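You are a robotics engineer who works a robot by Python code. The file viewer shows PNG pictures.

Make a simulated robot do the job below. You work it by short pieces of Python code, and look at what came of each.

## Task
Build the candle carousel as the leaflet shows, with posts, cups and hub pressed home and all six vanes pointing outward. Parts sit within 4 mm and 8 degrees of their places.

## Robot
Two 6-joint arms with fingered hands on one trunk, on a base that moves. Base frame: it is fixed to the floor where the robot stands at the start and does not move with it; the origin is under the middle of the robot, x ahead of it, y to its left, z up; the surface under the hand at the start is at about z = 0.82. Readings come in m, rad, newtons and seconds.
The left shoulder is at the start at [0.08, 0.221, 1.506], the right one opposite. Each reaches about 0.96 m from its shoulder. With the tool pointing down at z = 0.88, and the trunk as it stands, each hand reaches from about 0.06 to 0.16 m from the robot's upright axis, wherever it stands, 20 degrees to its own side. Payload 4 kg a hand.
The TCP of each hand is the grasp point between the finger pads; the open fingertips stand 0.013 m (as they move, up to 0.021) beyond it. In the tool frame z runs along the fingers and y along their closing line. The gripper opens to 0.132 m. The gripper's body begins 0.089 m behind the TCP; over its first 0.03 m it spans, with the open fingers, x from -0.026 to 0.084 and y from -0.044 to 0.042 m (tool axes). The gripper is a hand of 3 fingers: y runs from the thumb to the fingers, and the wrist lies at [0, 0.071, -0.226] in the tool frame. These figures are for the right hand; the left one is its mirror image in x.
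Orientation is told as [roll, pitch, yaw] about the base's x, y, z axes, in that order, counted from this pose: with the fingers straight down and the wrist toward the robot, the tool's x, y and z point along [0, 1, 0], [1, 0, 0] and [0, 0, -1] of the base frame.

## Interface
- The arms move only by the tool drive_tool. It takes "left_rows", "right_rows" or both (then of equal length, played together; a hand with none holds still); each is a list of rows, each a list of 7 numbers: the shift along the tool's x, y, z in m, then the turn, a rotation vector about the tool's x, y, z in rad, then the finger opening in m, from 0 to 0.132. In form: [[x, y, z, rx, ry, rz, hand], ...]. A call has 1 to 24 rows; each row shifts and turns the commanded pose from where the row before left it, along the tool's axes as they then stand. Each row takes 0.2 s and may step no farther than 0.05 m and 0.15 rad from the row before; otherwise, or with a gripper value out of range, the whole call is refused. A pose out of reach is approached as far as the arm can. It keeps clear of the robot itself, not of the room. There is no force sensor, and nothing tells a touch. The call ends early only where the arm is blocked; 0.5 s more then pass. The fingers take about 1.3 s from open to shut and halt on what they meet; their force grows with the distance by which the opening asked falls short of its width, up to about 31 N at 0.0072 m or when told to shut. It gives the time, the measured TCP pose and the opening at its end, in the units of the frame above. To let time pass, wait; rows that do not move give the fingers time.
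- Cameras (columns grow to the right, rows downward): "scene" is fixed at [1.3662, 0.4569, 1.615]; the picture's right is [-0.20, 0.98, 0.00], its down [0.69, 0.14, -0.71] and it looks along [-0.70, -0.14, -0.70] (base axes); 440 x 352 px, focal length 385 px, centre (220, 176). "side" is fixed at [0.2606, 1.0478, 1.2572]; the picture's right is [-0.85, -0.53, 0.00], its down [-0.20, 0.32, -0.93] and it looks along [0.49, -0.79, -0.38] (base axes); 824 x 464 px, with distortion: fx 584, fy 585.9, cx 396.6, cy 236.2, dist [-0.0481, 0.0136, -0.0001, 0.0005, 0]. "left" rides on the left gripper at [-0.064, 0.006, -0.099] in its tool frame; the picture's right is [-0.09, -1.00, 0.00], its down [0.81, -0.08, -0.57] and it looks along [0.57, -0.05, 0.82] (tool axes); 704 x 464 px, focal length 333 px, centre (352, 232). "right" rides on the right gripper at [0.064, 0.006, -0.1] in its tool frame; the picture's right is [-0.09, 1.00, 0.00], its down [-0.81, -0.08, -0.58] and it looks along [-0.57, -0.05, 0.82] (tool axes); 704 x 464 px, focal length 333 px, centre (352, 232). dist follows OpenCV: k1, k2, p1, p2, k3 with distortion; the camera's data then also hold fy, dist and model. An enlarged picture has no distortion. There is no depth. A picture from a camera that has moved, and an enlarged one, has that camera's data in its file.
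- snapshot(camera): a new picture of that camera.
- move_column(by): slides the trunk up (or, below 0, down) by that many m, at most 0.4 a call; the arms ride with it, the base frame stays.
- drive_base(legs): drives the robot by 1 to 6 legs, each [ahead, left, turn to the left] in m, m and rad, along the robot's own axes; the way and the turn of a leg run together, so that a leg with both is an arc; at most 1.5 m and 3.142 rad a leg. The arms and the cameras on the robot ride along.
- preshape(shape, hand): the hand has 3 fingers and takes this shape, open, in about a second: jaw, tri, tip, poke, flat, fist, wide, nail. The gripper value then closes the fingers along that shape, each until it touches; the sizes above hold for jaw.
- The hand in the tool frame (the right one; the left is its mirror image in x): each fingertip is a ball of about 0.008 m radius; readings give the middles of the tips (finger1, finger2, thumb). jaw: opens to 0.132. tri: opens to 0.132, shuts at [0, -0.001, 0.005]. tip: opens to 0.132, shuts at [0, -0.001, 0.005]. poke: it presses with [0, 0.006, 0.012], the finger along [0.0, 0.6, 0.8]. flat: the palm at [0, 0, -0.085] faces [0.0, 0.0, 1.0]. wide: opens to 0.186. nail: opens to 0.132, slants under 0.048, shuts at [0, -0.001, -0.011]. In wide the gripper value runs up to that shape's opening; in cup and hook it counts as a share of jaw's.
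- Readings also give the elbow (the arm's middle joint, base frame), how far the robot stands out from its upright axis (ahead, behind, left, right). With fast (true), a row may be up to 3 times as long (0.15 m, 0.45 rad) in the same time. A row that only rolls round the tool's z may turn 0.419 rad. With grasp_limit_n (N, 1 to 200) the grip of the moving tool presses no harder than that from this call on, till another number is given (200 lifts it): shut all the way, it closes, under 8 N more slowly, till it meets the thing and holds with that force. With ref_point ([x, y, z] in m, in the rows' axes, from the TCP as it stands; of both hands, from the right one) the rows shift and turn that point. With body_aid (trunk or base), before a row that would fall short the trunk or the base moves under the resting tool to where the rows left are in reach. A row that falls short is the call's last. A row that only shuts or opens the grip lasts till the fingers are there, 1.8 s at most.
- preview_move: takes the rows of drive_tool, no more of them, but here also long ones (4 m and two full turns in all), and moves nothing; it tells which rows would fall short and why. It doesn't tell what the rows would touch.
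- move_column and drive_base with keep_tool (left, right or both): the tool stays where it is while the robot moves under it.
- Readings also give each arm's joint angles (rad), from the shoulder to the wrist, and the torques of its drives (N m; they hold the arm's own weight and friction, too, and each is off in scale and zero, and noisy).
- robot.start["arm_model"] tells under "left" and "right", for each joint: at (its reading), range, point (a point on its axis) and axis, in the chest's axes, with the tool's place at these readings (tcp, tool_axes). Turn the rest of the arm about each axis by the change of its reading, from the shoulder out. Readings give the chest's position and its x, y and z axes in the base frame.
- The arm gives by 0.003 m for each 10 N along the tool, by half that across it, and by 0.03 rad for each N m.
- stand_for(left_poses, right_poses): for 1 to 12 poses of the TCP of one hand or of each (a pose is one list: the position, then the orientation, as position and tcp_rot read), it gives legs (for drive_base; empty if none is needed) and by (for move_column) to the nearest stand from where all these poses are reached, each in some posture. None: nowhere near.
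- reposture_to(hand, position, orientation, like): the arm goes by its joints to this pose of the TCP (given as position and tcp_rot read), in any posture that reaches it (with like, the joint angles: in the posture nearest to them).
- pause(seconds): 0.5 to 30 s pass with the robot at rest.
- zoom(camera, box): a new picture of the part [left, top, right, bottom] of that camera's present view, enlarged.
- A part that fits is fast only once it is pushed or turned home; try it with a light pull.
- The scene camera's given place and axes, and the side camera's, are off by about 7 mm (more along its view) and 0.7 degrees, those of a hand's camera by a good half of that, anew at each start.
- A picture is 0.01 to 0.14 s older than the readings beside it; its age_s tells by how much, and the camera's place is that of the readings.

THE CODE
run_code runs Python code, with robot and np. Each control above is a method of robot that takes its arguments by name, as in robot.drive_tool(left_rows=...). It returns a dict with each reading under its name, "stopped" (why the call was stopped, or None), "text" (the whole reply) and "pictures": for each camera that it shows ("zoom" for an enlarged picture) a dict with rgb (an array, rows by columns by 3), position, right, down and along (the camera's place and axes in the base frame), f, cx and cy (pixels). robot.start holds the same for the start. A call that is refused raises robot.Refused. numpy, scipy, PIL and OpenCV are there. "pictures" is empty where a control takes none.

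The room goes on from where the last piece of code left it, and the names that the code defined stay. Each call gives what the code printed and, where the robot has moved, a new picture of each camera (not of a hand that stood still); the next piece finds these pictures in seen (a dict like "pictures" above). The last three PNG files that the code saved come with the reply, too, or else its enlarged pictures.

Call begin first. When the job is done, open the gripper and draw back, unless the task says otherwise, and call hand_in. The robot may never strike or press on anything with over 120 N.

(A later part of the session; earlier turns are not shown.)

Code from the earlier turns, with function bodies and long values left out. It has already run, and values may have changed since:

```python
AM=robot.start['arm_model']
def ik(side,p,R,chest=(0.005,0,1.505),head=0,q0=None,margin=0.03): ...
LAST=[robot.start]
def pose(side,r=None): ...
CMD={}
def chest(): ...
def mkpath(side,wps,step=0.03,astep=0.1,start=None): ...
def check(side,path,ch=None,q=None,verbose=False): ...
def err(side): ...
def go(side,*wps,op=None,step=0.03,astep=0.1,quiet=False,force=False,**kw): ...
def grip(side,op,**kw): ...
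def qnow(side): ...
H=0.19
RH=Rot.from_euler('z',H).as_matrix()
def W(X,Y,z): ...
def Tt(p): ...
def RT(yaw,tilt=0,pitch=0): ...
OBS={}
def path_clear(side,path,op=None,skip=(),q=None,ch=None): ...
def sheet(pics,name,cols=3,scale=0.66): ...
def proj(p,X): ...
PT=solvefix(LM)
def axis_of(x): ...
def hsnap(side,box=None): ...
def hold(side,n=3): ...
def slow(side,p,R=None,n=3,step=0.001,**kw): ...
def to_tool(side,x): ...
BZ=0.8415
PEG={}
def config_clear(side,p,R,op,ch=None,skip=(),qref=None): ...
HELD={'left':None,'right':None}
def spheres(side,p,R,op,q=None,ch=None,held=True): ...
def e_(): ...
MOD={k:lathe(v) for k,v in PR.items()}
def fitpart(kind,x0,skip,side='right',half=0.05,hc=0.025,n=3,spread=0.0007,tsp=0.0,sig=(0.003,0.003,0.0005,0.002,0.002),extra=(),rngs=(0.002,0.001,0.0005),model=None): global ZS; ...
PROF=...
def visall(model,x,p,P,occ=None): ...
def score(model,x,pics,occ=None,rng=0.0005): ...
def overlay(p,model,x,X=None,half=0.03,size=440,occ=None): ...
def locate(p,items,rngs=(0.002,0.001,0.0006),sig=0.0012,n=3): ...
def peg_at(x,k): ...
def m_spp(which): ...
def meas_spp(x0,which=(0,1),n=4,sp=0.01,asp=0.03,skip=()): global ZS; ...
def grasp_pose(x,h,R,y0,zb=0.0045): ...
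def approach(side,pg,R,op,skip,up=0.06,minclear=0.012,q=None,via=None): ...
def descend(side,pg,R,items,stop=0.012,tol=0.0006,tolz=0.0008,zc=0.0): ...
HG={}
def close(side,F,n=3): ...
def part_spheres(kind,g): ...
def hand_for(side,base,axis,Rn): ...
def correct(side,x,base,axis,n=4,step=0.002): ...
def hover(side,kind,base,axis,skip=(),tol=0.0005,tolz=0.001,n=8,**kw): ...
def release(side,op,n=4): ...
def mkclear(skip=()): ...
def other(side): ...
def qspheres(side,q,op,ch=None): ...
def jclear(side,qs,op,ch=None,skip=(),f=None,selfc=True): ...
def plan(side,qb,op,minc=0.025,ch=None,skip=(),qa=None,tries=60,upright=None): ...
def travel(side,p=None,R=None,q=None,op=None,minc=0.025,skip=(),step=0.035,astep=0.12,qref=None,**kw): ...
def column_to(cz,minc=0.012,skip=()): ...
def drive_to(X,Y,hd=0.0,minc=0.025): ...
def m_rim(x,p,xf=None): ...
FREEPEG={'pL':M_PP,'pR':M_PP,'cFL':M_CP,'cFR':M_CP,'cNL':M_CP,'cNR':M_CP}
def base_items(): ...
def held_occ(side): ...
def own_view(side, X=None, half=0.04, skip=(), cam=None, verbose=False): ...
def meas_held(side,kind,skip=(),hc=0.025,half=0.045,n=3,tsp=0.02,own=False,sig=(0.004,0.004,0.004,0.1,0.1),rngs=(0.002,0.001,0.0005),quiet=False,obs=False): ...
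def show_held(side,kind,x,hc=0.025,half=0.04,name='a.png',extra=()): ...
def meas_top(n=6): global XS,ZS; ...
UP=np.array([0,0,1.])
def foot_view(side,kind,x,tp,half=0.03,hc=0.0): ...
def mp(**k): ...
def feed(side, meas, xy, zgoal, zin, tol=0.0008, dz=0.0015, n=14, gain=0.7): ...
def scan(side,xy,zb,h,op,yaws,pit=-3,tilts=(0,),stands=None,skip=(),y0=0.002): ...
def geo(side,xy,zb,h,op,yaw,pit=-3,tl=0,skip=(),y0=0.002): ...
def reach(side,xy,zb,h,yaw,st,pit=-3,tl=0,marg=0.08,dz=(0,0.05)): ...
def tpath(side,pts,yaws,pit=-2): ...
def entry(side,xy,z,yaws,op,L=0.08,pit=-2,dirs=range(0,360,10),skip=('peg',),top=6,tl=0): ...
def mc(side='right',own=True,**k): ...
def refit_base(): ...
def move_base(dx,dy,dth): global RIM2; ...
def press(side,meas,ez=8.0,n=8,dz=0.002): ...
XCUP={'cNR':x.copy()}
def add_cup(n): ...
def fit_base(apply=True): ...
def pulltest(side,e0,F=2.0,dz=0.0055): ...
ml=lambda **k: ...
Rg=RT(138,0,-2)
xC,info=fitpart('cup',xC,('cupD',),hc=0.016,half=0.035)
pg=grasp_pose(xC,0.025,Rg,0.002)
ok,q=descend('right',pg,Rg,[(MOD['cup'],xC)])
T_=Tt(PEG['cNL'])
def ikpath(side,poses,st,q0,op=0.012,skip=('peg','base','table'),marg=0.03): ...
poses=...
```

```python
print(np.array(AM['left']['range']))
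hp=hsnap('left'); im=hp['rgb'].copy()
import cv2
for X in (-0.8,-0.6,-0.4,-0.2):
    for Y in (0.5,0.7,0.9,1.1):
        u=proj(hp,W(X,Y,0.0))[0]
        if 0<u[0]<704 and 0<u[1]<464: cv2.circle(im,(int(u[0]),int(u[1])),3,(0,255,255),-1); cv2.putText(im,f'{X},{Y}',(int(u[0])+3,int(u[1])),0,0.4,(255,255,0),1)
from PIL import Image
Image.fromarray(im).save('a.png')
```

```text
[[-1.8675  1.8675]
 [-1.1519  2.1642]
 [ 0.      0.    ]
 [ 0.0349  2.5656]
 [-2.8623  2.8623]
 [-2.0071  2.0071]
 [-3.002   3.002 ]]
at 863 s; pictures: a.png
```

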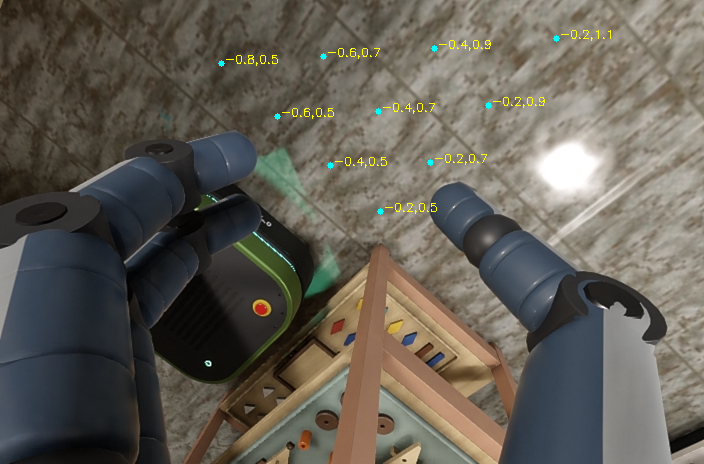

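```python
column_to(1.55)
go('right',(pose('right')[0]+RH@np.array([-0.16,-0.04,-0.03]),RT(135,0,-2)),step=0.02)
drive_to(-0.58,0.16)
print(Tt(pose('right')[0]),qnow('right').round(2))
p,R=CMD['right']
wps=tpath('right',[(-0.08,-0.2,1.02),(-0.125,-0.12,0.96),(-0.125,-0.03,0.92),(-0.115,0.03,0.90),(T_[0]-0.04,T_[1]-0.004,0.865)],[135,125,100,85,73])
path=mkpath('right',wps,0.01); print(check('right',path)[:2], path_clear('right',path,0.012,('peg',)))
```

```text
column clear (0.07149070976374573, 'table')
chest [0.1954, 0.2714, 1.5491] [-0.803, 0.037]
right at [0.8796 0.0205 1.116 ] err mm/deg [-1.33 -1.    1.9 ] [ 0.19 -0.12  0.27] open 0.0127
drive clear (0.09733481952252357, 'pillar')
robot [-0.5753  0.1567  1.55  ] 0.01 None
[ 0.0543 -0.2161  1.115 ] [ 0.22  0.43  0.    1.61 -0.34 -1.46 -2.64]
(np.float64(1.2945549074174948e-10), np.float64(0.06978208399218833)) ((0.0245, 'base', 47), np.float64(1.2945549074174948e-10))
at 871 s; pictures: scene, right, left, side
```

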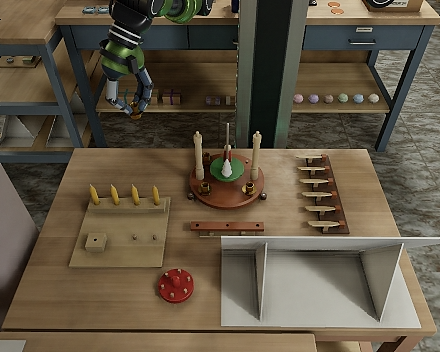

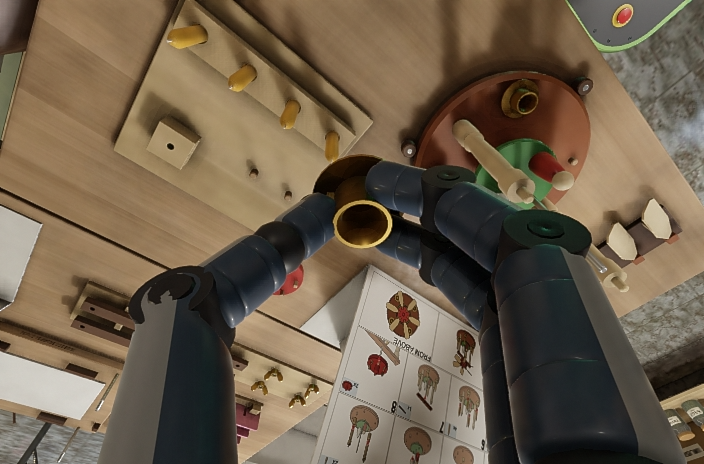

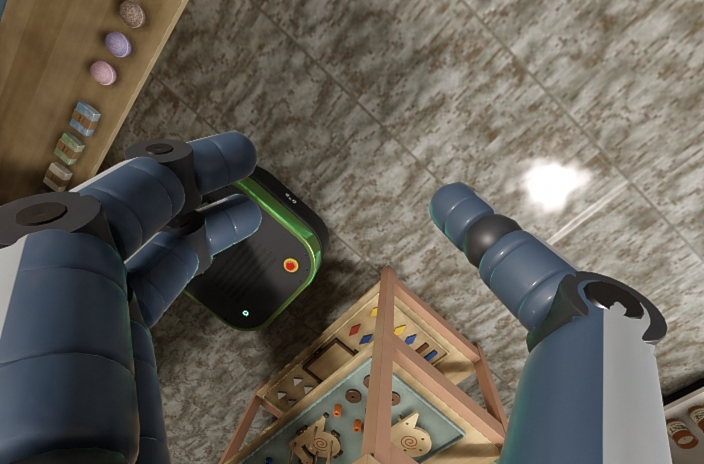

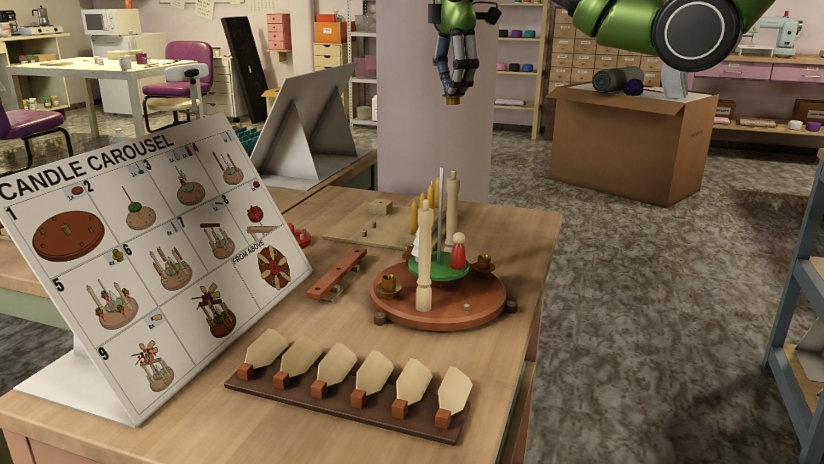

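```python
fit_base(); T_=Tt(PEG['cNL'])
go('right',*wps,step=0.015)
go('right',*tpath('right',[(T_[0]-0.012,T_[1],0.858)],[73]),step=0.004)
x=mc(); show_held('right','cup',x,hc=0.012,half=0.035)
```

```text
base moved mm [0.01 0.05] deg -0.0 [0.63, 0.88] [203, 312]
right at [0.5177 0.3492 0.8956] err mm/deg [-1.8  -0.62  1.68] [-0.04  0.17  0.15] open 0.0128
right at [0.5456 0.3588 0.8879] err mm/deg [-0.64 -0.29  0.98] [-0.04  0.17  0.15] open 0.0115
  cup [-0.0675  0.0538  0.8587] [ 0.04  -0.044  0.998] hand [ 1.6  1.8 29.2] err [-0.6 -0.3  1. ] 0.0115
at 881 s; pictures: scene, right, side, a.png
```

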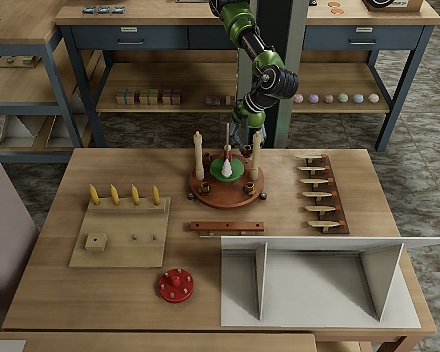

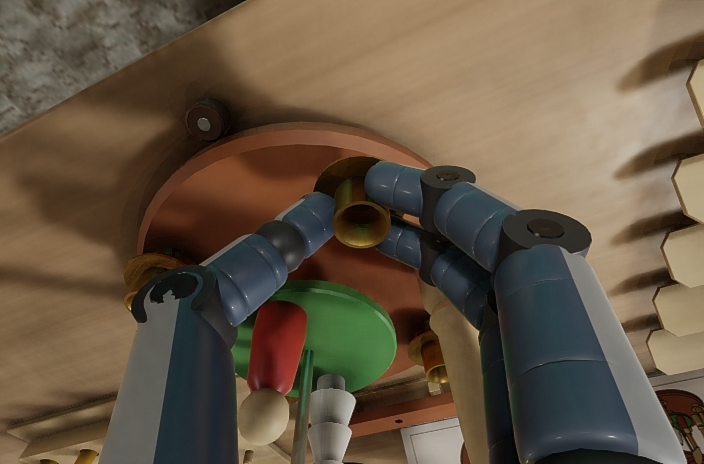

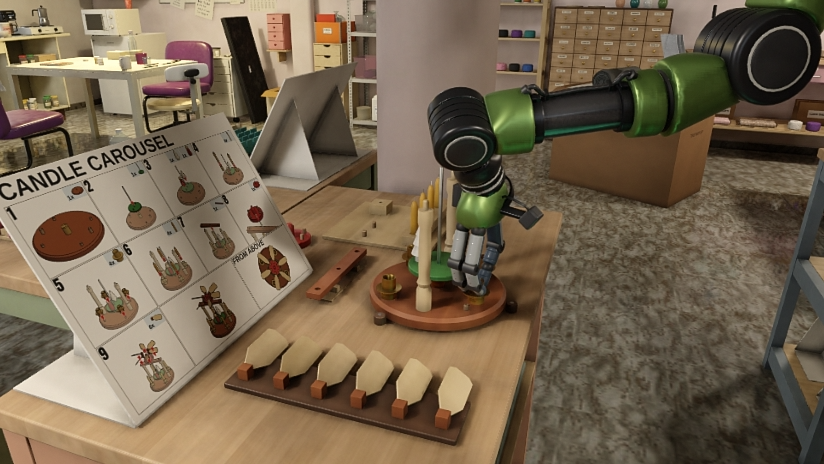

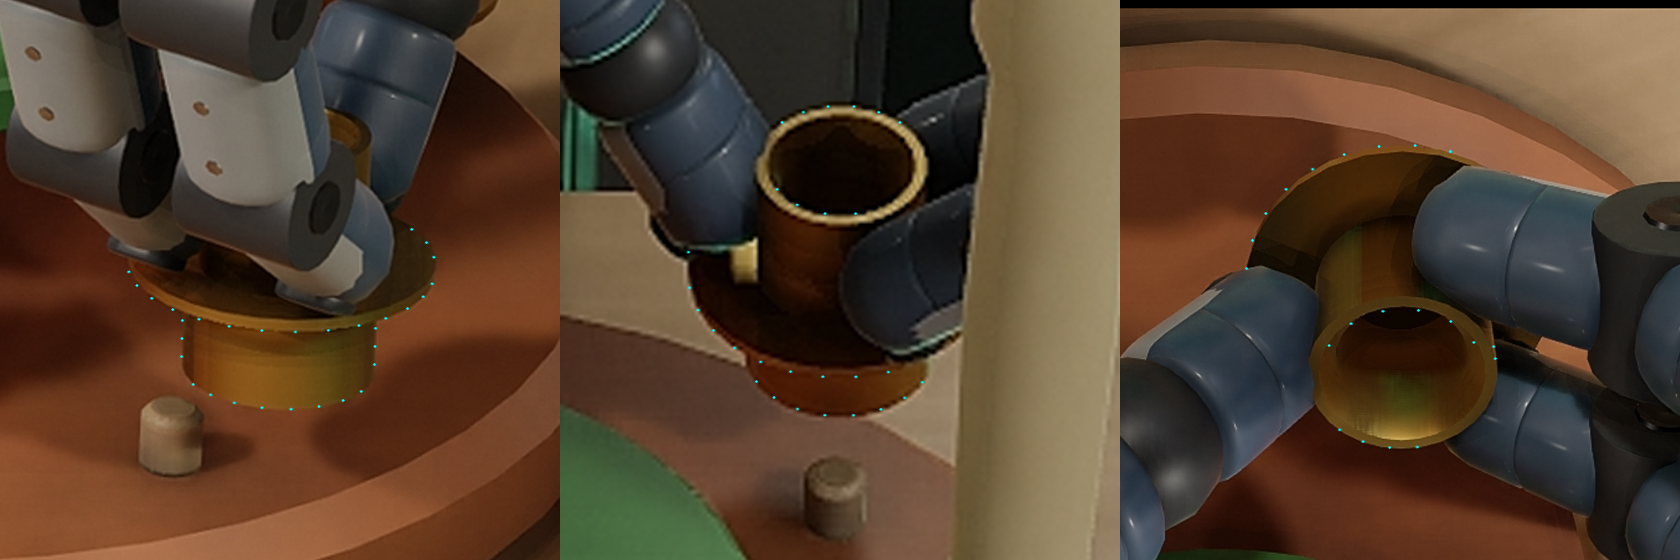

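```python
x=mc(); HELD['right']=part_spheres('cup',HG['right'])
p,R=hand_for('right',np.r_[PEG['cNL'][:2],BZ],UP,CMD['right'][1])
print(config_clear('right',p,R,0.026,None,('peg','base','table')))
correct('right',x,x[:3],UP); x=mc()
FREEPEG.pop('cNL'); OBS.pop('pegcNL')
tp=np.r_[PEG['cNL'][:2],0.854]
slow('right',CMD['right'][0]+tp-x[:3],step=0.002)
ok,x=feed('right',mc,PEG['cNL'],0.851,0.8470,tol=0.0008,n=18)
print(ok)
show_held('right','cup',x,hc=0.012,half=0.035)
```

```text
cup [-0.0675  0.054   0.8588] [ 0.038 -0.048  0.998] hand [ 1.7  1.9 29.2] err [-0.6 -0.3  1. ] 0.0115
(array([-0.39,  0.36,  0.  ,  0.96, -0.58, -1.76, -0.84]), [('postL', 0.016), ('spindle_d9', 0.02), ('spindle_d0', 0.021)])
  cup [-0.0677  0.0544  0.8571] [-0.003  0.026  1.   ] hand [ 1.   1.9 30.9] err [-1.8  0.1  1.1] 0.0108
  cup [-0.0557  0.055   0.8546] [-0.003  0.026  1.   ] hand [ 1.3  1.2 30.6] err [-3.   2.   1.4] 0.0108
  cup [-0.0539  0.0534  0.855 ] [-0.003  0.02   1.   ] hand [ 1.1  1.6 30.7] err [-2.2  1.1  1.8] 0.0108
  cup [-0.0535  0.0529  0.8525] [-0.006  0.018  1.   ] hand [ 0.6  3.  29.3] err [-1.9 -0.7 -0.6] 0.0108
  cup [-0.0545  0.0528  0.8527] [-0.001  0.028  1.   ] hand [ 1.4  0.6 30.6] err [-1.1  1.   1. ] 0.0108
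  cup [-0.055   0.0536  0.8522] [-0.005  0.021  1.   ] hand [ 1.6  1.2 29. ] err [-1.5  0.5 -1.2] 0.0108
  cup [-0.055   0.0536  0.8514] [0.001 0.027 1.   ] hand [ 1.4  1.2 30.7] err [-2.2  0.5  1.2] 0.0108
  cup [-0.0541  0.0536  0.8506] [-0.003  0.022  1.   ] hand [ 2.5  2.2 29.6] err [-0.6 -0.6  0.9] 0.0108
  cup [-0.0547  0.054   0.849 ] [-0.023  0.029  0.999] hand [ 1.7  1.7 29.2] err [-1.8  0.4  0.4] 0.0108
  cup [-0.0542  0.0532  0.8469] [-0.012  0.023  1.   ] hand [ 1.2  2.6 29.9] err [-2.  -1.   0.4] 0.0107
True
at 892 s; pictures: scene, right, side, a.png
```

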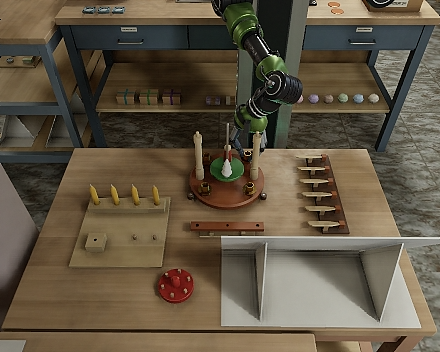

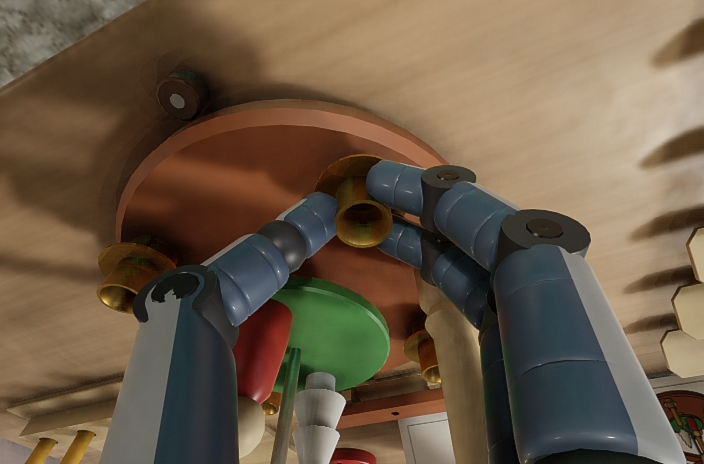

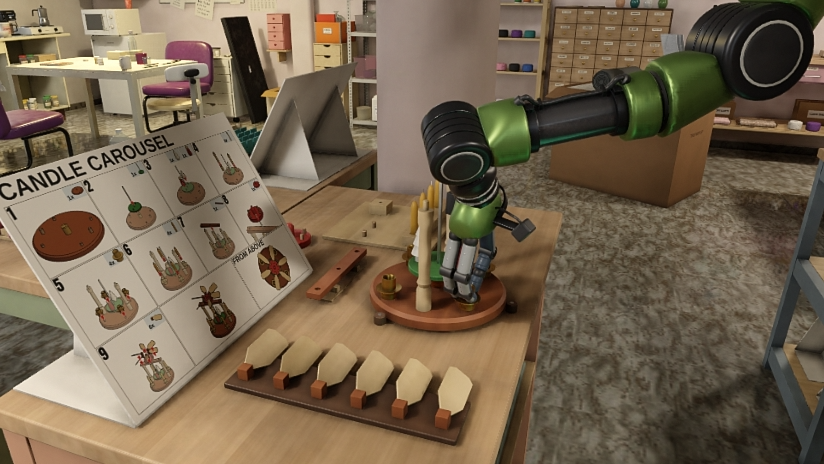

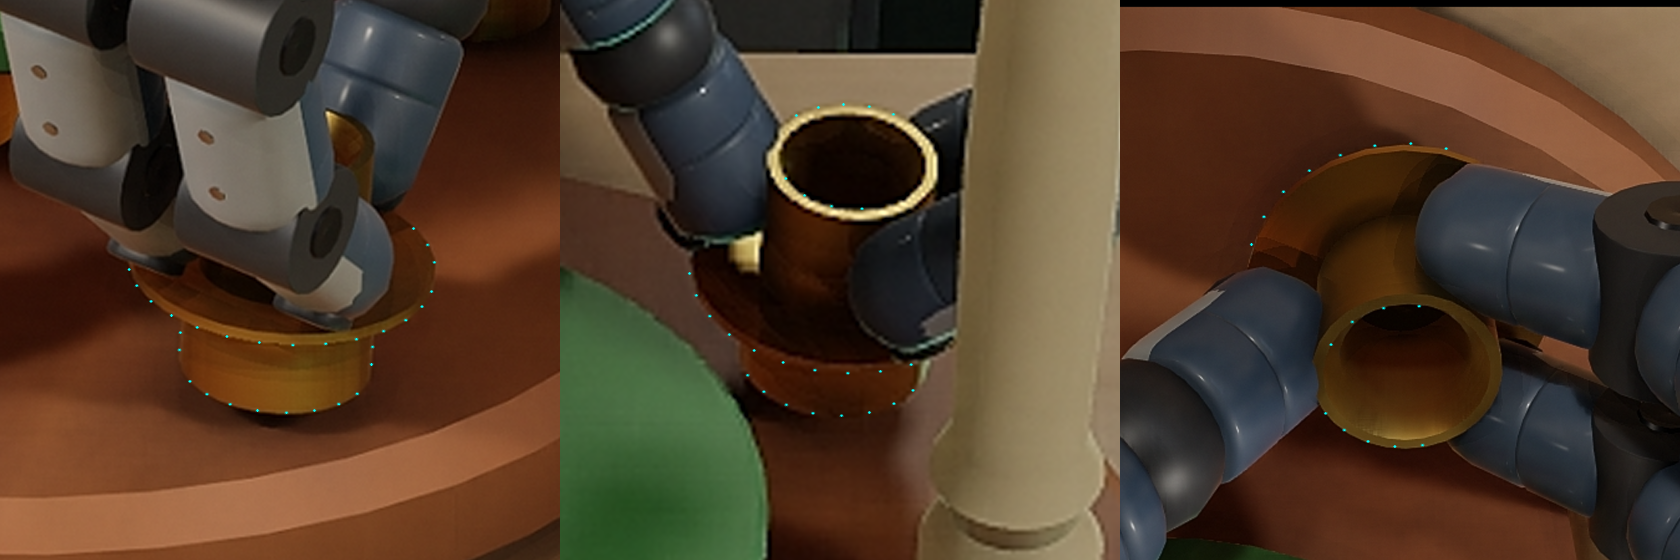

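```python
correct('right',x,x[:3]-[0,0,0.001],axis_of(x)*0.3+UP*0.7); x=mc()
close('right',14)
x=press('right',mc,ez=6.5)
show_held('right','cup',x,hc=0.012,half=0.035,name='b.png')
pulltest('right',0.0008)
x,info=fitpart('cup',x,(),hc=0.016,half=0.035,tsp=0.01,sig=(0.004,0.004,0.004,0.1,0.1),extra=[own_view('right',x[:3]+[0,0,0.016],0.035)]); print(Tt(x[:3]),x[3:],info['inl'])
show_held('right','cup',x,hc=0.012,half=0.035)
```

```text
cup [-0.054   0.0533  0.8457] [-0.006  0.018  1.   ] hand [ 2.   1.1 30.9] err [-1.   0.8  1.3] 0.0107
closed 0.0124 [[0.0119, 0.0103, 0.0037], [-0.013, 0.012, 0.0047], [0.0, -0.0137, 0.0028]]
  cup [-0.0544  0.0532  0.8443] [0.008 0.034 0.999] hand [ 0.5  0.7 30.3] err [-2.6  1.1  1.2] 0.0124
  cup [-0.0542  0.0535  0.8424] [0.008 0.008 1.   ] hand [ 1.5  1.6 29.3] err [-1.6  0.4  0.4] 0.0125
  cup [-0.0542  0.0536  0.8424] [ 0.007 -0.004  1.   ] hand [ 1.7  1.8 29.3] err [-1.5  0.2  2.4] 0.0124
  cup [-0.0543  0.0536  0.8424] [ 0.007 -0.002  1.   ] hand [ 1.7  1.5 29.1] err [-1.5  0.5  4.2] 0.0126
  cup [-0.0543  0.0535  0.8423] [ 0.005 -0.001  1.   ] hand [ 1.7  1.3 29.1] err [-1.4  0.6  6.1] 0.0134
  cup [-0.0542  0.0535  0.8423] [ 0.001 -0.006  1.   ] hand [ 1.4  1.9 28.5] err [-1.7  0.   7.5] 0.0142
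  cup [-0.0543  0.0535  0.8424] [ 0.008 -0.     1.   ] hand [ 1.4  1.9 28.4] err [-1.6  0.1  7.4] 0.0143
closed 0.0126 [[0.0118, 0.0118, 0.0041], [-0.0114, 0.0129, 0.0049], [-0.0003, -0.0158, 0.0039]]
hand rose 1.2 err [-2.9  0.9 -1.9] 0.0114
[-0.0542  0.0535  0.8425] [0.0137 0.0106] [0.48, 0.79, 0.86]
at 905 s; pictures: scene, right, side, b.png, a.png
```

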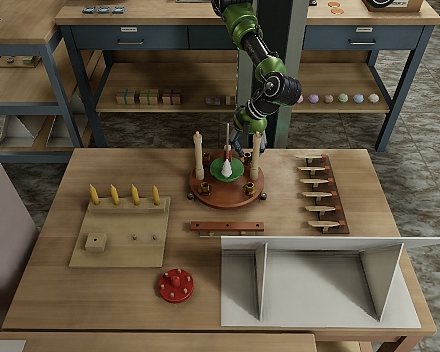

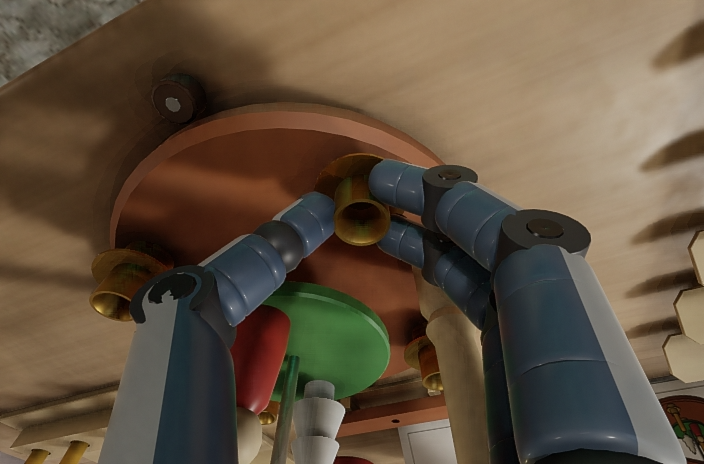

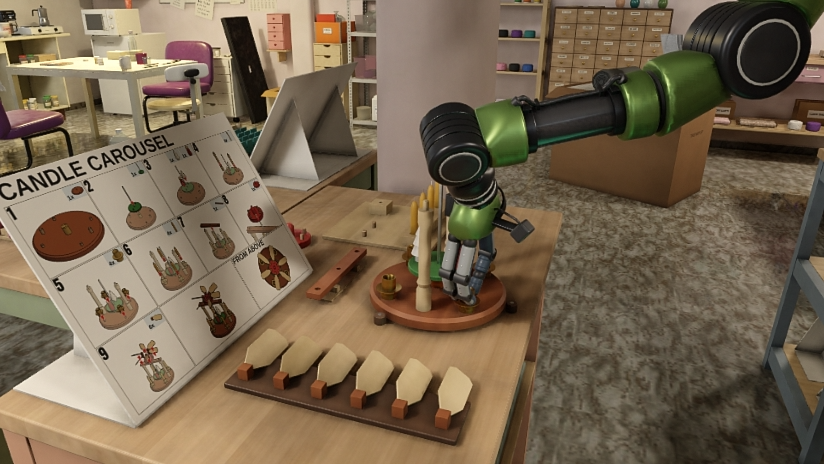

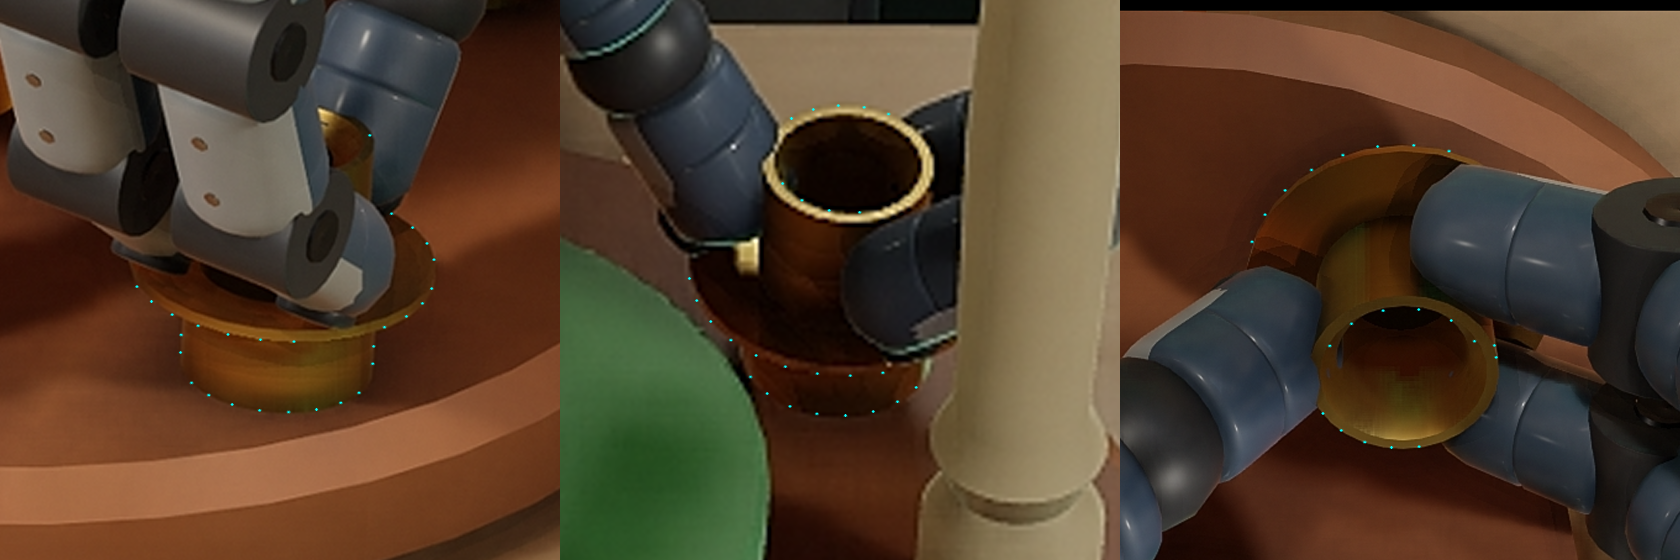

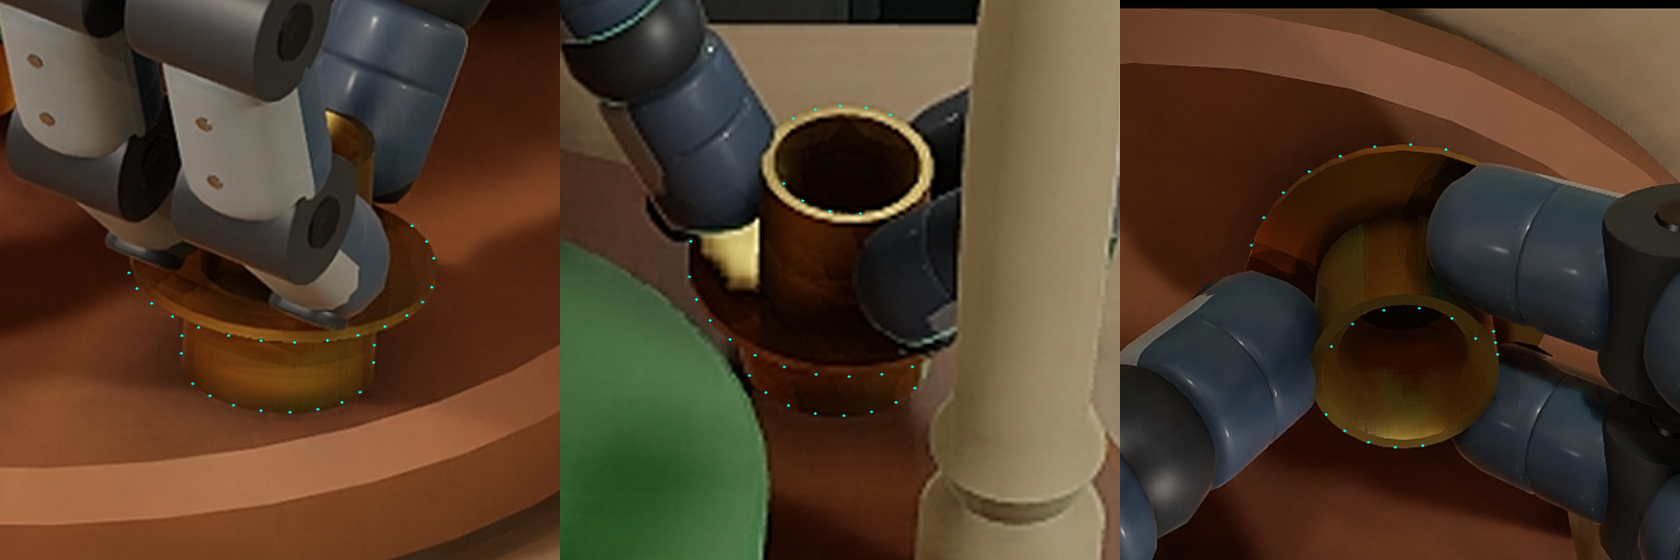

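```python
z0=pose('right')[0][2]
slow('right',CMD['right'][0]+[0,0,0.003],step=0.001); hold('right',2); print((pose('right')[0][2]-z0)*1000,err('right')[0])
x,info=fitpart('cup',x,(),hc=0.016,half=0.035,tsp=0.01,sig=(0.004,0.004,0.004,0.1,0.1),extra=[own_view('right',x[:3]+[0,0,0.016],0.035)]); print(Tt(x[:3]),x[3:],info['inl'])
show_held('right','cup',x,hc=0.012,half=0.035)
if x[2]<0.8432:
    XCUP['cNL']=x.copy()
    release('right',0.026); grip('right',0.026,grasp_limit_n=200,quiet=True)
    slow('right',CMD['right'][0]+[0,0,0.02],step=0.003); add_cup('cNL')
    p,R=CMD['right']; wps=[(p+RH@np.array([-0.04,-0.005,0.01]),R),(W(-0.12,0.02,0.93),RT(90,0,-2)),(W(-0.125,-0.1,0.98),RT(120,0,-2)),(W(-0.04,-0.22,1.0),RT(135,0,-2))]
    print(check('right',mkpath('right',wps,0.005))[:2],path_clear('right',mkpath('right',wps,0.005),0.026))
    go('right',wps[0],step=0.005); go('right',*wps[1:],step=0.02)
```

```text
4.2999999999999705 [-1.3964  0.526  -0.6   ]
[-0.0542  0.0536  0.8425] [0.0148 0.003 ] [0.53, 0.75, 0.79]
(np.float64(1.2100764224817083e-09), np.float64(0.04280910525755932)) ((0.0134, 'cupcNL', 2), np.float64(1.2100764224817083e-09))
right at [0.5206 0.3485 0.9093] err mm/deg [-0.16 -0.61  0.8 ] [-0.13  0.25  0.2 ] open 0.0231
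right at [0.6221 0.0965 0.9998] err mm/deg [-1.17 -0.9  -0.2 ] [ 0.02 -0.08 -0.01] open 0.0231
at 917 s; pictures: scene, right, side, a.png
```

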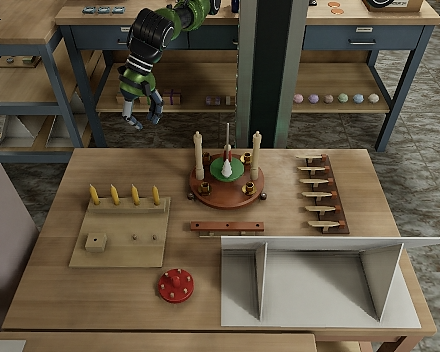

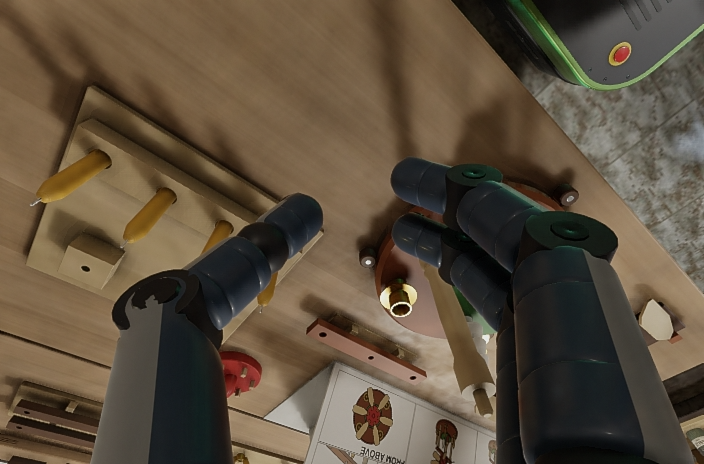

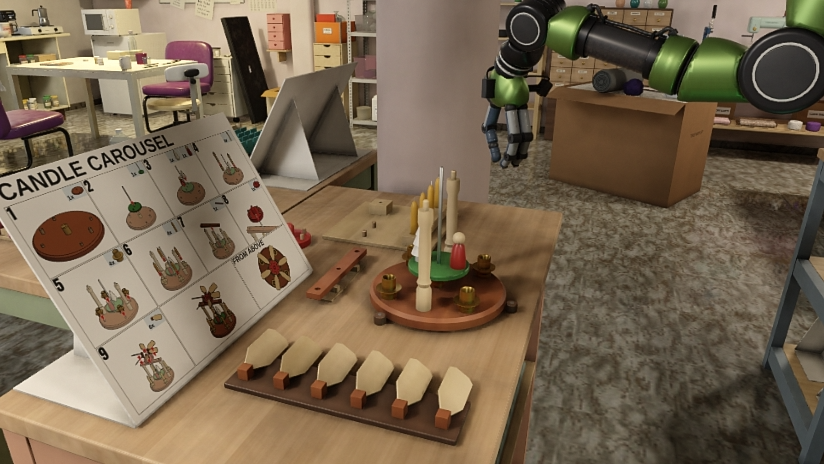

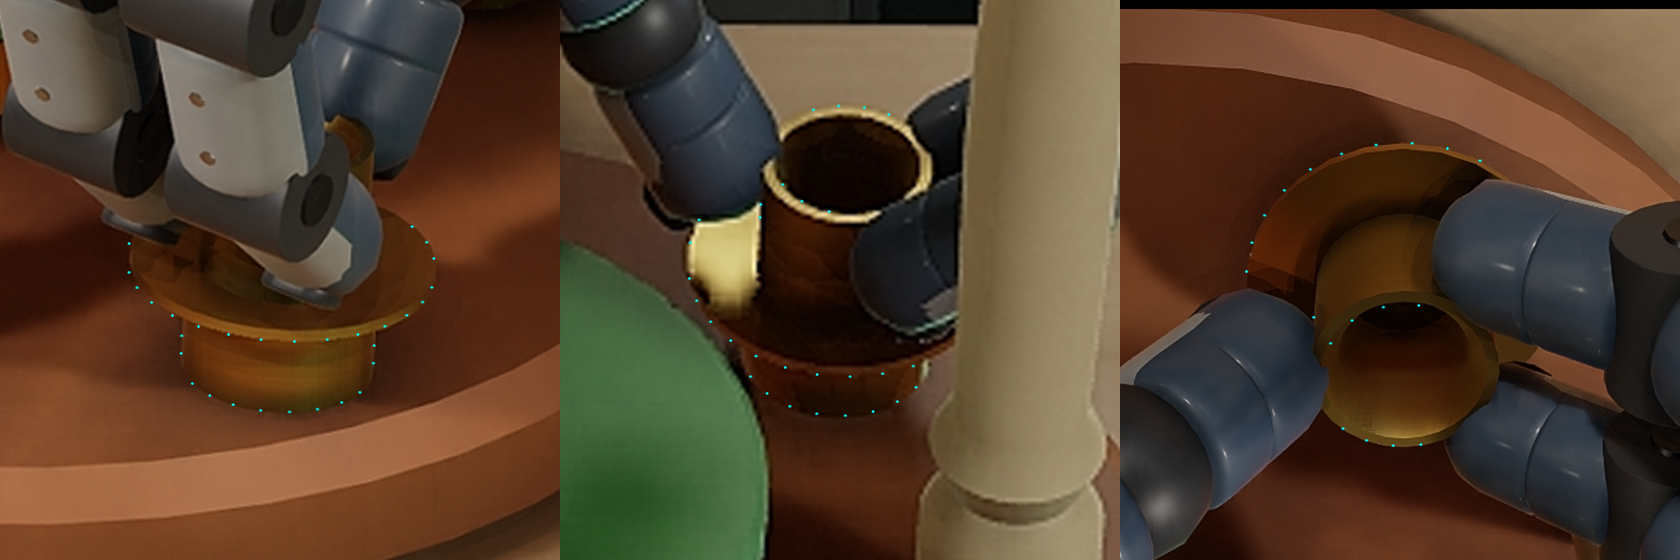

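```python
fit_base(); _=meas_top(2)
print(PROF['candle'], PT.keys())
for pegn in ['cFL','cFR','cNL','cNR']:
    L_=[(y,min(geo('right',PEG[pegn],BZ+0.0155+dz,0.058,0.026,y,pit=-3,skip=('cupc',))[0] for dz in (0,0.02))) for y in range(-180,180,10)]
    print(pegn,[(y,c) for y,c in L_ if c>=12])
XW={}
for n,xy in zip(('w1','w2','w3','w4'),[(0.1093,-0.1878),(0.1104,-0.2408),(0.1112,-0.2934),(0.1123,-0.3468)]):
    XW[n]=np.r_[W(*xy,0.8295),0,0]
    print(n,[(y,geo('right',XW[n],0.8295,0.058,0.03,y,skip=(n,))[0]) for y in (-150,-120,-90,90,110,130,150,170)])
```

```text
base moved mm [ 0.   -0.03] deg -0.02 [0.57, 0.87] [233, 342]
   spindle [ 0.0064 -0.0044  0.8804] [-0.002  0.001  1.   ] spin -0.9 [0.61, 0.76, 0.44, 0.73] 402
([0, 0.069, 0.078, 0.08], [0.007, 0.007, 0.0043, 0.001]) dict_keys(['cupB', 'cupC', 'cupD', 'dpegN', 'head', 'post2', 'v0', 'v1', 'v2', 'v4', 'v5', 'w2', 'w3', 'w4', 'scrL', 'scrR', 'scrN', 'hL', 'hM', 'hR', 'sptop', 'post1', 'w1', 'tree', 'cupA', 'v3', 'bush', 'pR', 'pL', 'cFR', 'cNR', 'cNL', 'cFL', 'hub'])
cFL [(-130, 12), (-120, 14), (-110, 14), (-100, 12), (-80, 13), (-70, 15), (-60, 16), (30, 17), (40, 13), (100, 12), (110, 12)]
cFR [(-110, 15), (-100, 20), (-90, 13), (-30, 15), (-20, 12), (70, 13), (80, 12)]
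cNL [(-110, 13), (-100, 12), (70, 15), (80, 20), (90, 15), (140, 12), (150, 17), (160, 13)]
cNR [(-150, 17), (-140, 14), (-80, 12), (-70, 13), (40, 14), (50, 14), (60, 16), (70, 16), (80, 14), (90, 14), (100, 15), (110, 15), (120, 16)]
w1 [(-150, 18), (-120, 1), (-90, 4), (90, -9), (110, 0), (130, 15), (150, 29), (170, 35)]
w2 [(-150, 17), (-120, 1), (-90, -9), (90, -9), (110, -1), (130, 5), (150, 16), (170, 26)]
w3 [(-150, 18), (-120, 2), (-90, -9), (90, -9), (110, -1), (130, 4), (150, 16), (170, 26)]
w4 [(-150, 31), (-120, 10), (-90, -9), (90, 4), (110, -1), (130, 5), (150, 17), (170, 26)]
at 917 s; pictures: 1711_zoom.png, 1712_zoom.png, 1713_zoom.png
```

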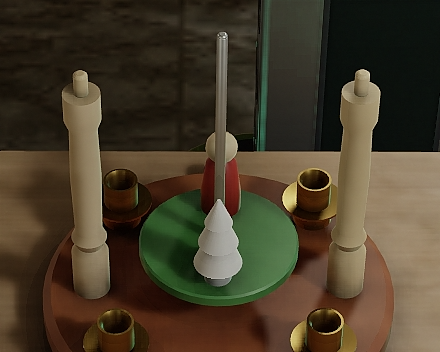

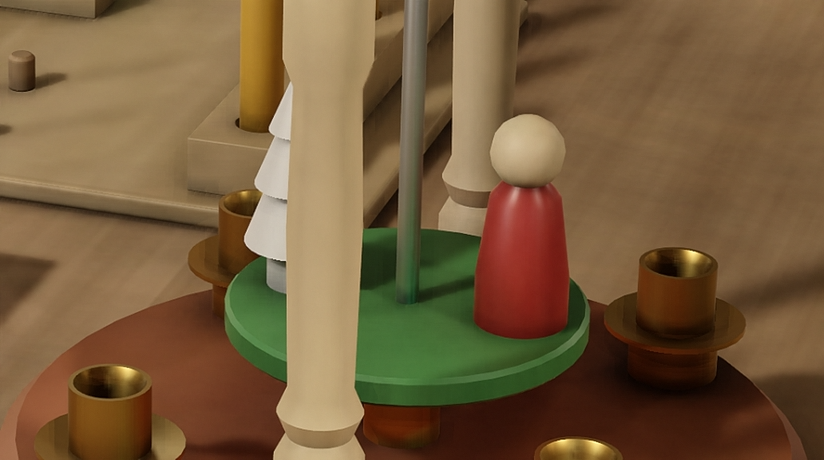

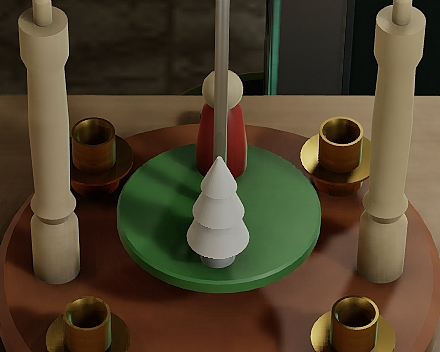

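```python
def rq(side,xy,zb,h,yaw,st,dz,pit=-3):
    q0=np.array([-0.2,0.3,0,1.4,-0.5,-1.5,-2.0]) if yaw>0 else np.array([-0.2,0.3,0,1.4,0.5,-1.5,2.0])
    R=RT(yaw,0,pit); poses=[(grasp_pose(np.r_[xy[:2],zb+d,0,0],h,R,0.002),R) for d in dz]
    w,m,b,q=ikpath(side,poses,st,q0); return m if w<5e-4 else -1
for st in [(-0.527,0.031,1.5),(-0.527,0.031,1.55),(-0.55,0.06,1.52),(-0.55,0.031,1.5),(-0.527,0.08,1.52),(-0.575,0.157,1.5),(-0.575,0.157,1.55)]:
    print(st,[rq('right',PEG[n],0.858,0.058,y,st,(0,0.03)) for n,y in (('cFL',105),('cFR',-100),('cFR',75),('cNL',150),('cNL',82),('cNR',115))],[rq('right',XW[n],0.8295,0.058,y,st,(0,0.07)) for n,y in (('w1',155),('w2',155),('w3',155),('w4',155),('w4',-150))])
```

```text
(-0.527, 0.031, 1.5) [np.float64(0.26), np.float64(0.5), np.float64(0.04), np.float64(0.47), -1, np.float64(0.24)] [np.float64(0.38), np.float64(0.27), np.float64(0.17), np.float64(0.06), np.float64(0.72)]
(-0.527, 0.031, 1.55) [np.float64(0.4), np.float64(0.62), np.float64(0.18), np.float64(0.59), -1, np.float64(0.35)] [np.float64(0.43), np.float64(0.31), np.float64(0.2), np.float64(0.09), np.float64(0.7)]
(-0.55, 0.06, 1.52) [np.float64(0.36), np.float64(0.54), np.float64(0.15), np.float64(0.56), -1, np.float64(0.34)] [np.float64(0.35), np.float64(0.24), np.float64(0.14), np.float64(0.03), np.float64(0.61)]
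(-0.55, 0.031, 1.5) [np.float64(0.32), np.float64(0.53), np.float64(0.09), np.float64(0.5), -1, np.float64(0.26)] [np.float64(0.39), np.float64(0.29), np.float64(0.18), np.float64(0.08), np.float64(0.77)]
(-0.527, 0.08, 1.52) [np.float64(0.31), np.float64(0.49), np.float64(0.11), np.float64(0.55), -1, np.float64(0.34)] [np.float64(0.3), np.float64(0.19), np.float64(0.08), -1, np.float64(0.73)]
(-0.575, 0.157, 1.5) [np.float64(0.38), np.float64(0.42), np.float64(0.21), np.float64(0.62), -1, np.float64(0.43)] [np.float64(0.16), np.float64(0.06), -1, -1, -1]
(-0.575, 0.157, 1.55) [np.float64(0.52), np.float64(0.55), np.float64(0.36), np.float64(0.74), np.float64(0.1), np.float64(0.54)] [np.float64(0.2), -1, -1, -1, -1]
at 917 s; pictures: none, as the robot has not moved
```

```python
go('right',(W(0.0,-0.2,1.03),RT(150,0,-3)),step=0.02)
drive_to(-0.527,0.031)
print(Tt(pose('right')[0]),chest()[0][2])
def fit_candle(n):
    x,info=fitpart('candle',XW[n],(n,),hc=0.05,half=0.045,tsp=0.02,sig=(0.003,0.003,0.002,0.05,0.05)); print(n,Tt(x[:3]),(RH.T@axis_of(x)).round(3),info['inl'],info['n']); XW[n]=x; return x
xC=fit_candle('w1')
sheet([overlay(z_,MOD['candle'],xC,xC[:3]+[0,0,0.05],0.05,560) for z_ in ZS],'a.png',cols=2,scale=1)
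Rg=RT(155,0,-3); pg=grasp_pose(xC,0.058,Rg,0.003)
wps=[(pg+[0,0,0.09],Rg),(pg+[0,0,0.055],Rg)]
path=mkpath('right',wps+[(pg,Rg)],0.01); print(check('right',path)[:2],path_clear('right',path,0.03,('w1',)))
```

```text
right at [0.6584 0.1222 1.0292] err mm/deg [-0.37 -2.4  -0.8 ] [ 0.14  0.05 -0.01] open 0.0231
drive clear (0.0870645483651032, 'postR')
robot [-0.5277  0.0345  1.5498] 0.01 None
[ 0.048  -0.3245  1.031 ] 1.5498
w1 [ 0.1093 -0.1878  0.8282] [0.003 0.002 1.   ] [0.81, 0.79] [16, 39]
(np.float64(4.045159254498558e-09), np.float64(0.04230855035406056)) ((0.0324, 'w2', 23), np.float64(4.045159254498558e-09))
at 920 s; pictures: scene, right, left, side, a.png
```

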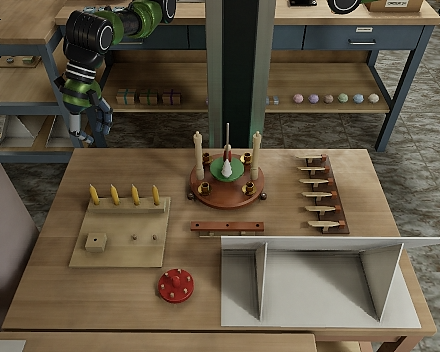

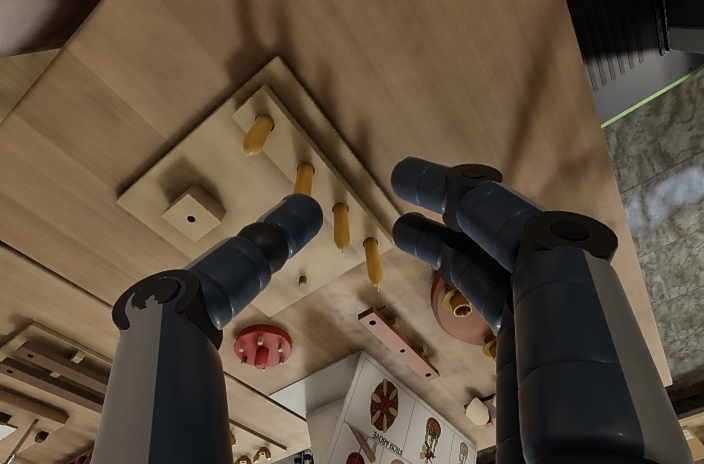

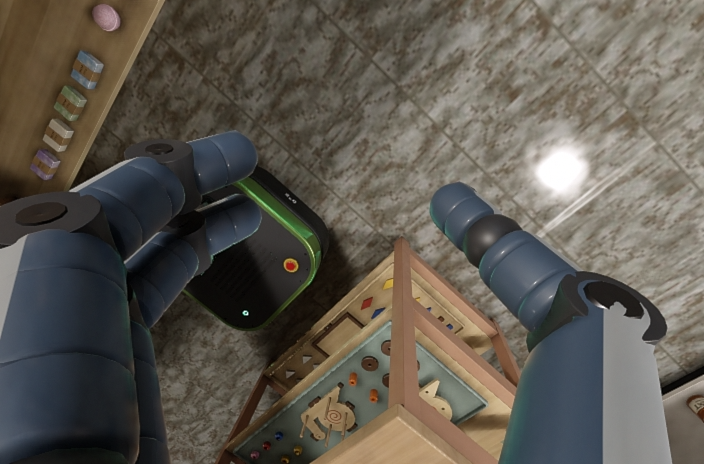

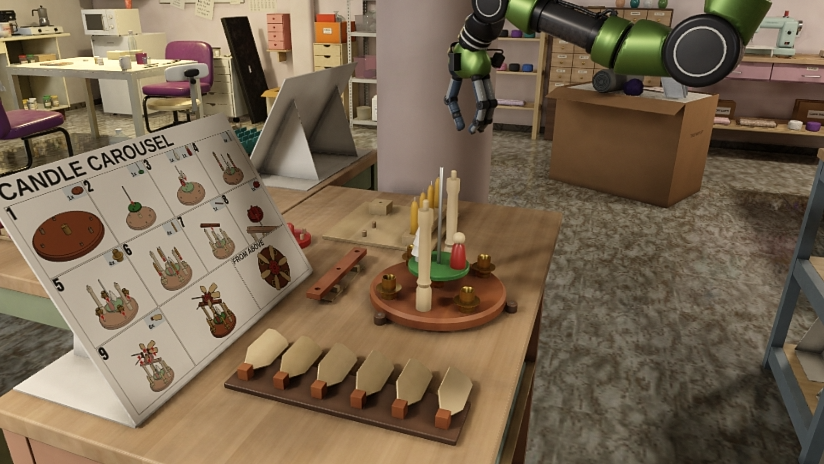

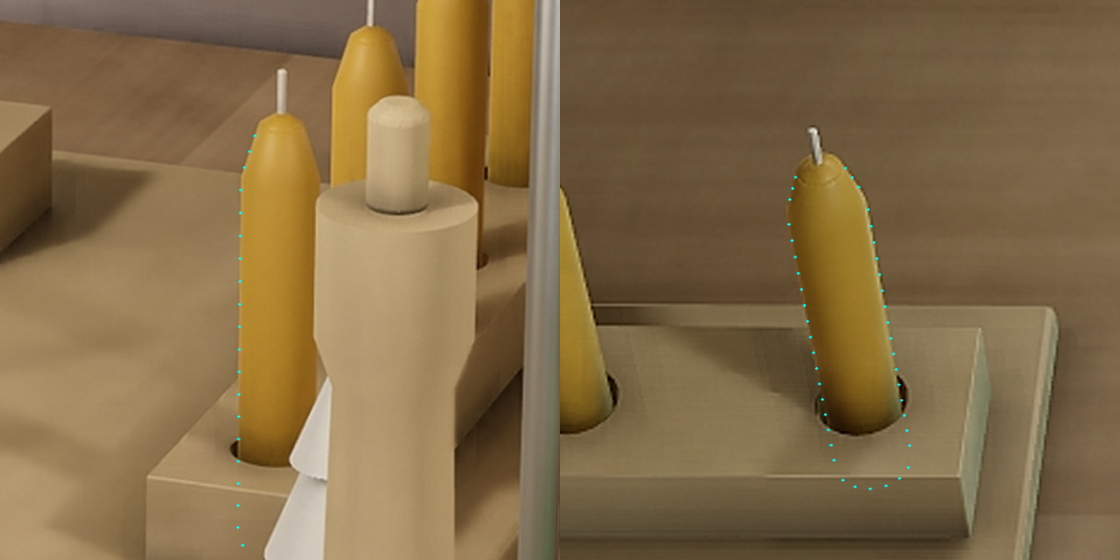

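```python
for n in ('w2','w3','w4'): fit_candle(n)
def pick_candle(n,yaw=155,F=4):
    xC=XW[n].copy(); xC[2]=0.8285
    Rg=RT(yaw,0,-3); pg=grasp_pose(xC,0.058,Rg,0.003)
    wps=[(pg+[0,0,0.09],Rg),(pg+[0,0,0.055],Rg)]
    b,w=path_clear('right',mkpath('right',wps+[(pg,Rg)],0.01),0.03,(n,)); print(b,w)
    if b[0]<0.01 or w>0.001: raise RuntimeError('blocked')
    go('right',*wps,op=0.03,step=0.02)
    ok,q=descend('right',pg,Rg,[(MOD['candle'],xC)]); print(ok)
    if not ok: raise RuntimeError('no servo')
    HG['right']=to_tool('right',xC); close('right',F)
    del OBS[n]
    slow('right',CMD['right'][0]+[0,0,0.022],step=0.002)
    slow('right',CMD['right'][0]+[0,0,0.03],step=0.005)
    x=meas_held('right','candle',hc=0.04,half=0.05)
    HELD['right']=part_spheres('candle',HG['right']); print(LAST[0]['right_opening'],LAST[0]['right_fingertips'])
    show_held('right','candle',x,hc=0.04,half=0.05)
    return x
x=pick_candle('w1')
```

```text
w2 [ 0.1079 -0.2419  0.8285] [0.033 0.015 0.999] [1.0, 0.82] [4, 38]
w3 [ 0.111  -0.2941  0.8283] [0.002 0.003 1.   ] [0.81, 0.89] [16, 35]
w4 [ 0.1115 -0.3473  0.8284] [0.008 0.007 1.   ] [0.71, 0.86] [14, 37]
(0.0324, 'w2', 23) 3.946310538580325e-09
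right at [0.7674 0.1573 0.9471] err mm/deg [0.31 0.78 1.26] [-0.06 -0.24 -0.01] open 0.0268
    vis-read [-0.4 -1.1  1. ] [0.88] [41]
  above [ 0.36 -1.31  0.56]
    vis-read [-1.1 -0.   1.4] [0.88] [40]
  servo 0 [ 0.    0.34 -1.26]
    vis-read [-0.8 -2.1  1.6] [0.85] [41]
  servo 1 [-0.02 -0.66 -0.27]
    vis-read [-1.7 -0.4  1.2] [0.85] [41]
  servo 2 [-0.11 -0.02  0.65]
True
closed 0.0041 [[0.0122, 0.0104, 0.005], [-0.0123, 0.0102, 0.0047], [-0.0001, -0.0111, 0.0037]]
    candle [ 0.1087 -0.1864  0.8811] [ 0.002 -0.014  1.   ] in hand [-0.7  1.2 61.4] [ 0.012  0.04  -0.999] [0.68, 0.81] [19, 31]
0.0041 [[0.0122, 0.0104, 0.005], [-0.0123, 0.0102, 0.0047], [-0.0001, -0.0111, 0.0037]]
at 937 s; pictures: scene, right, side, a.png
```

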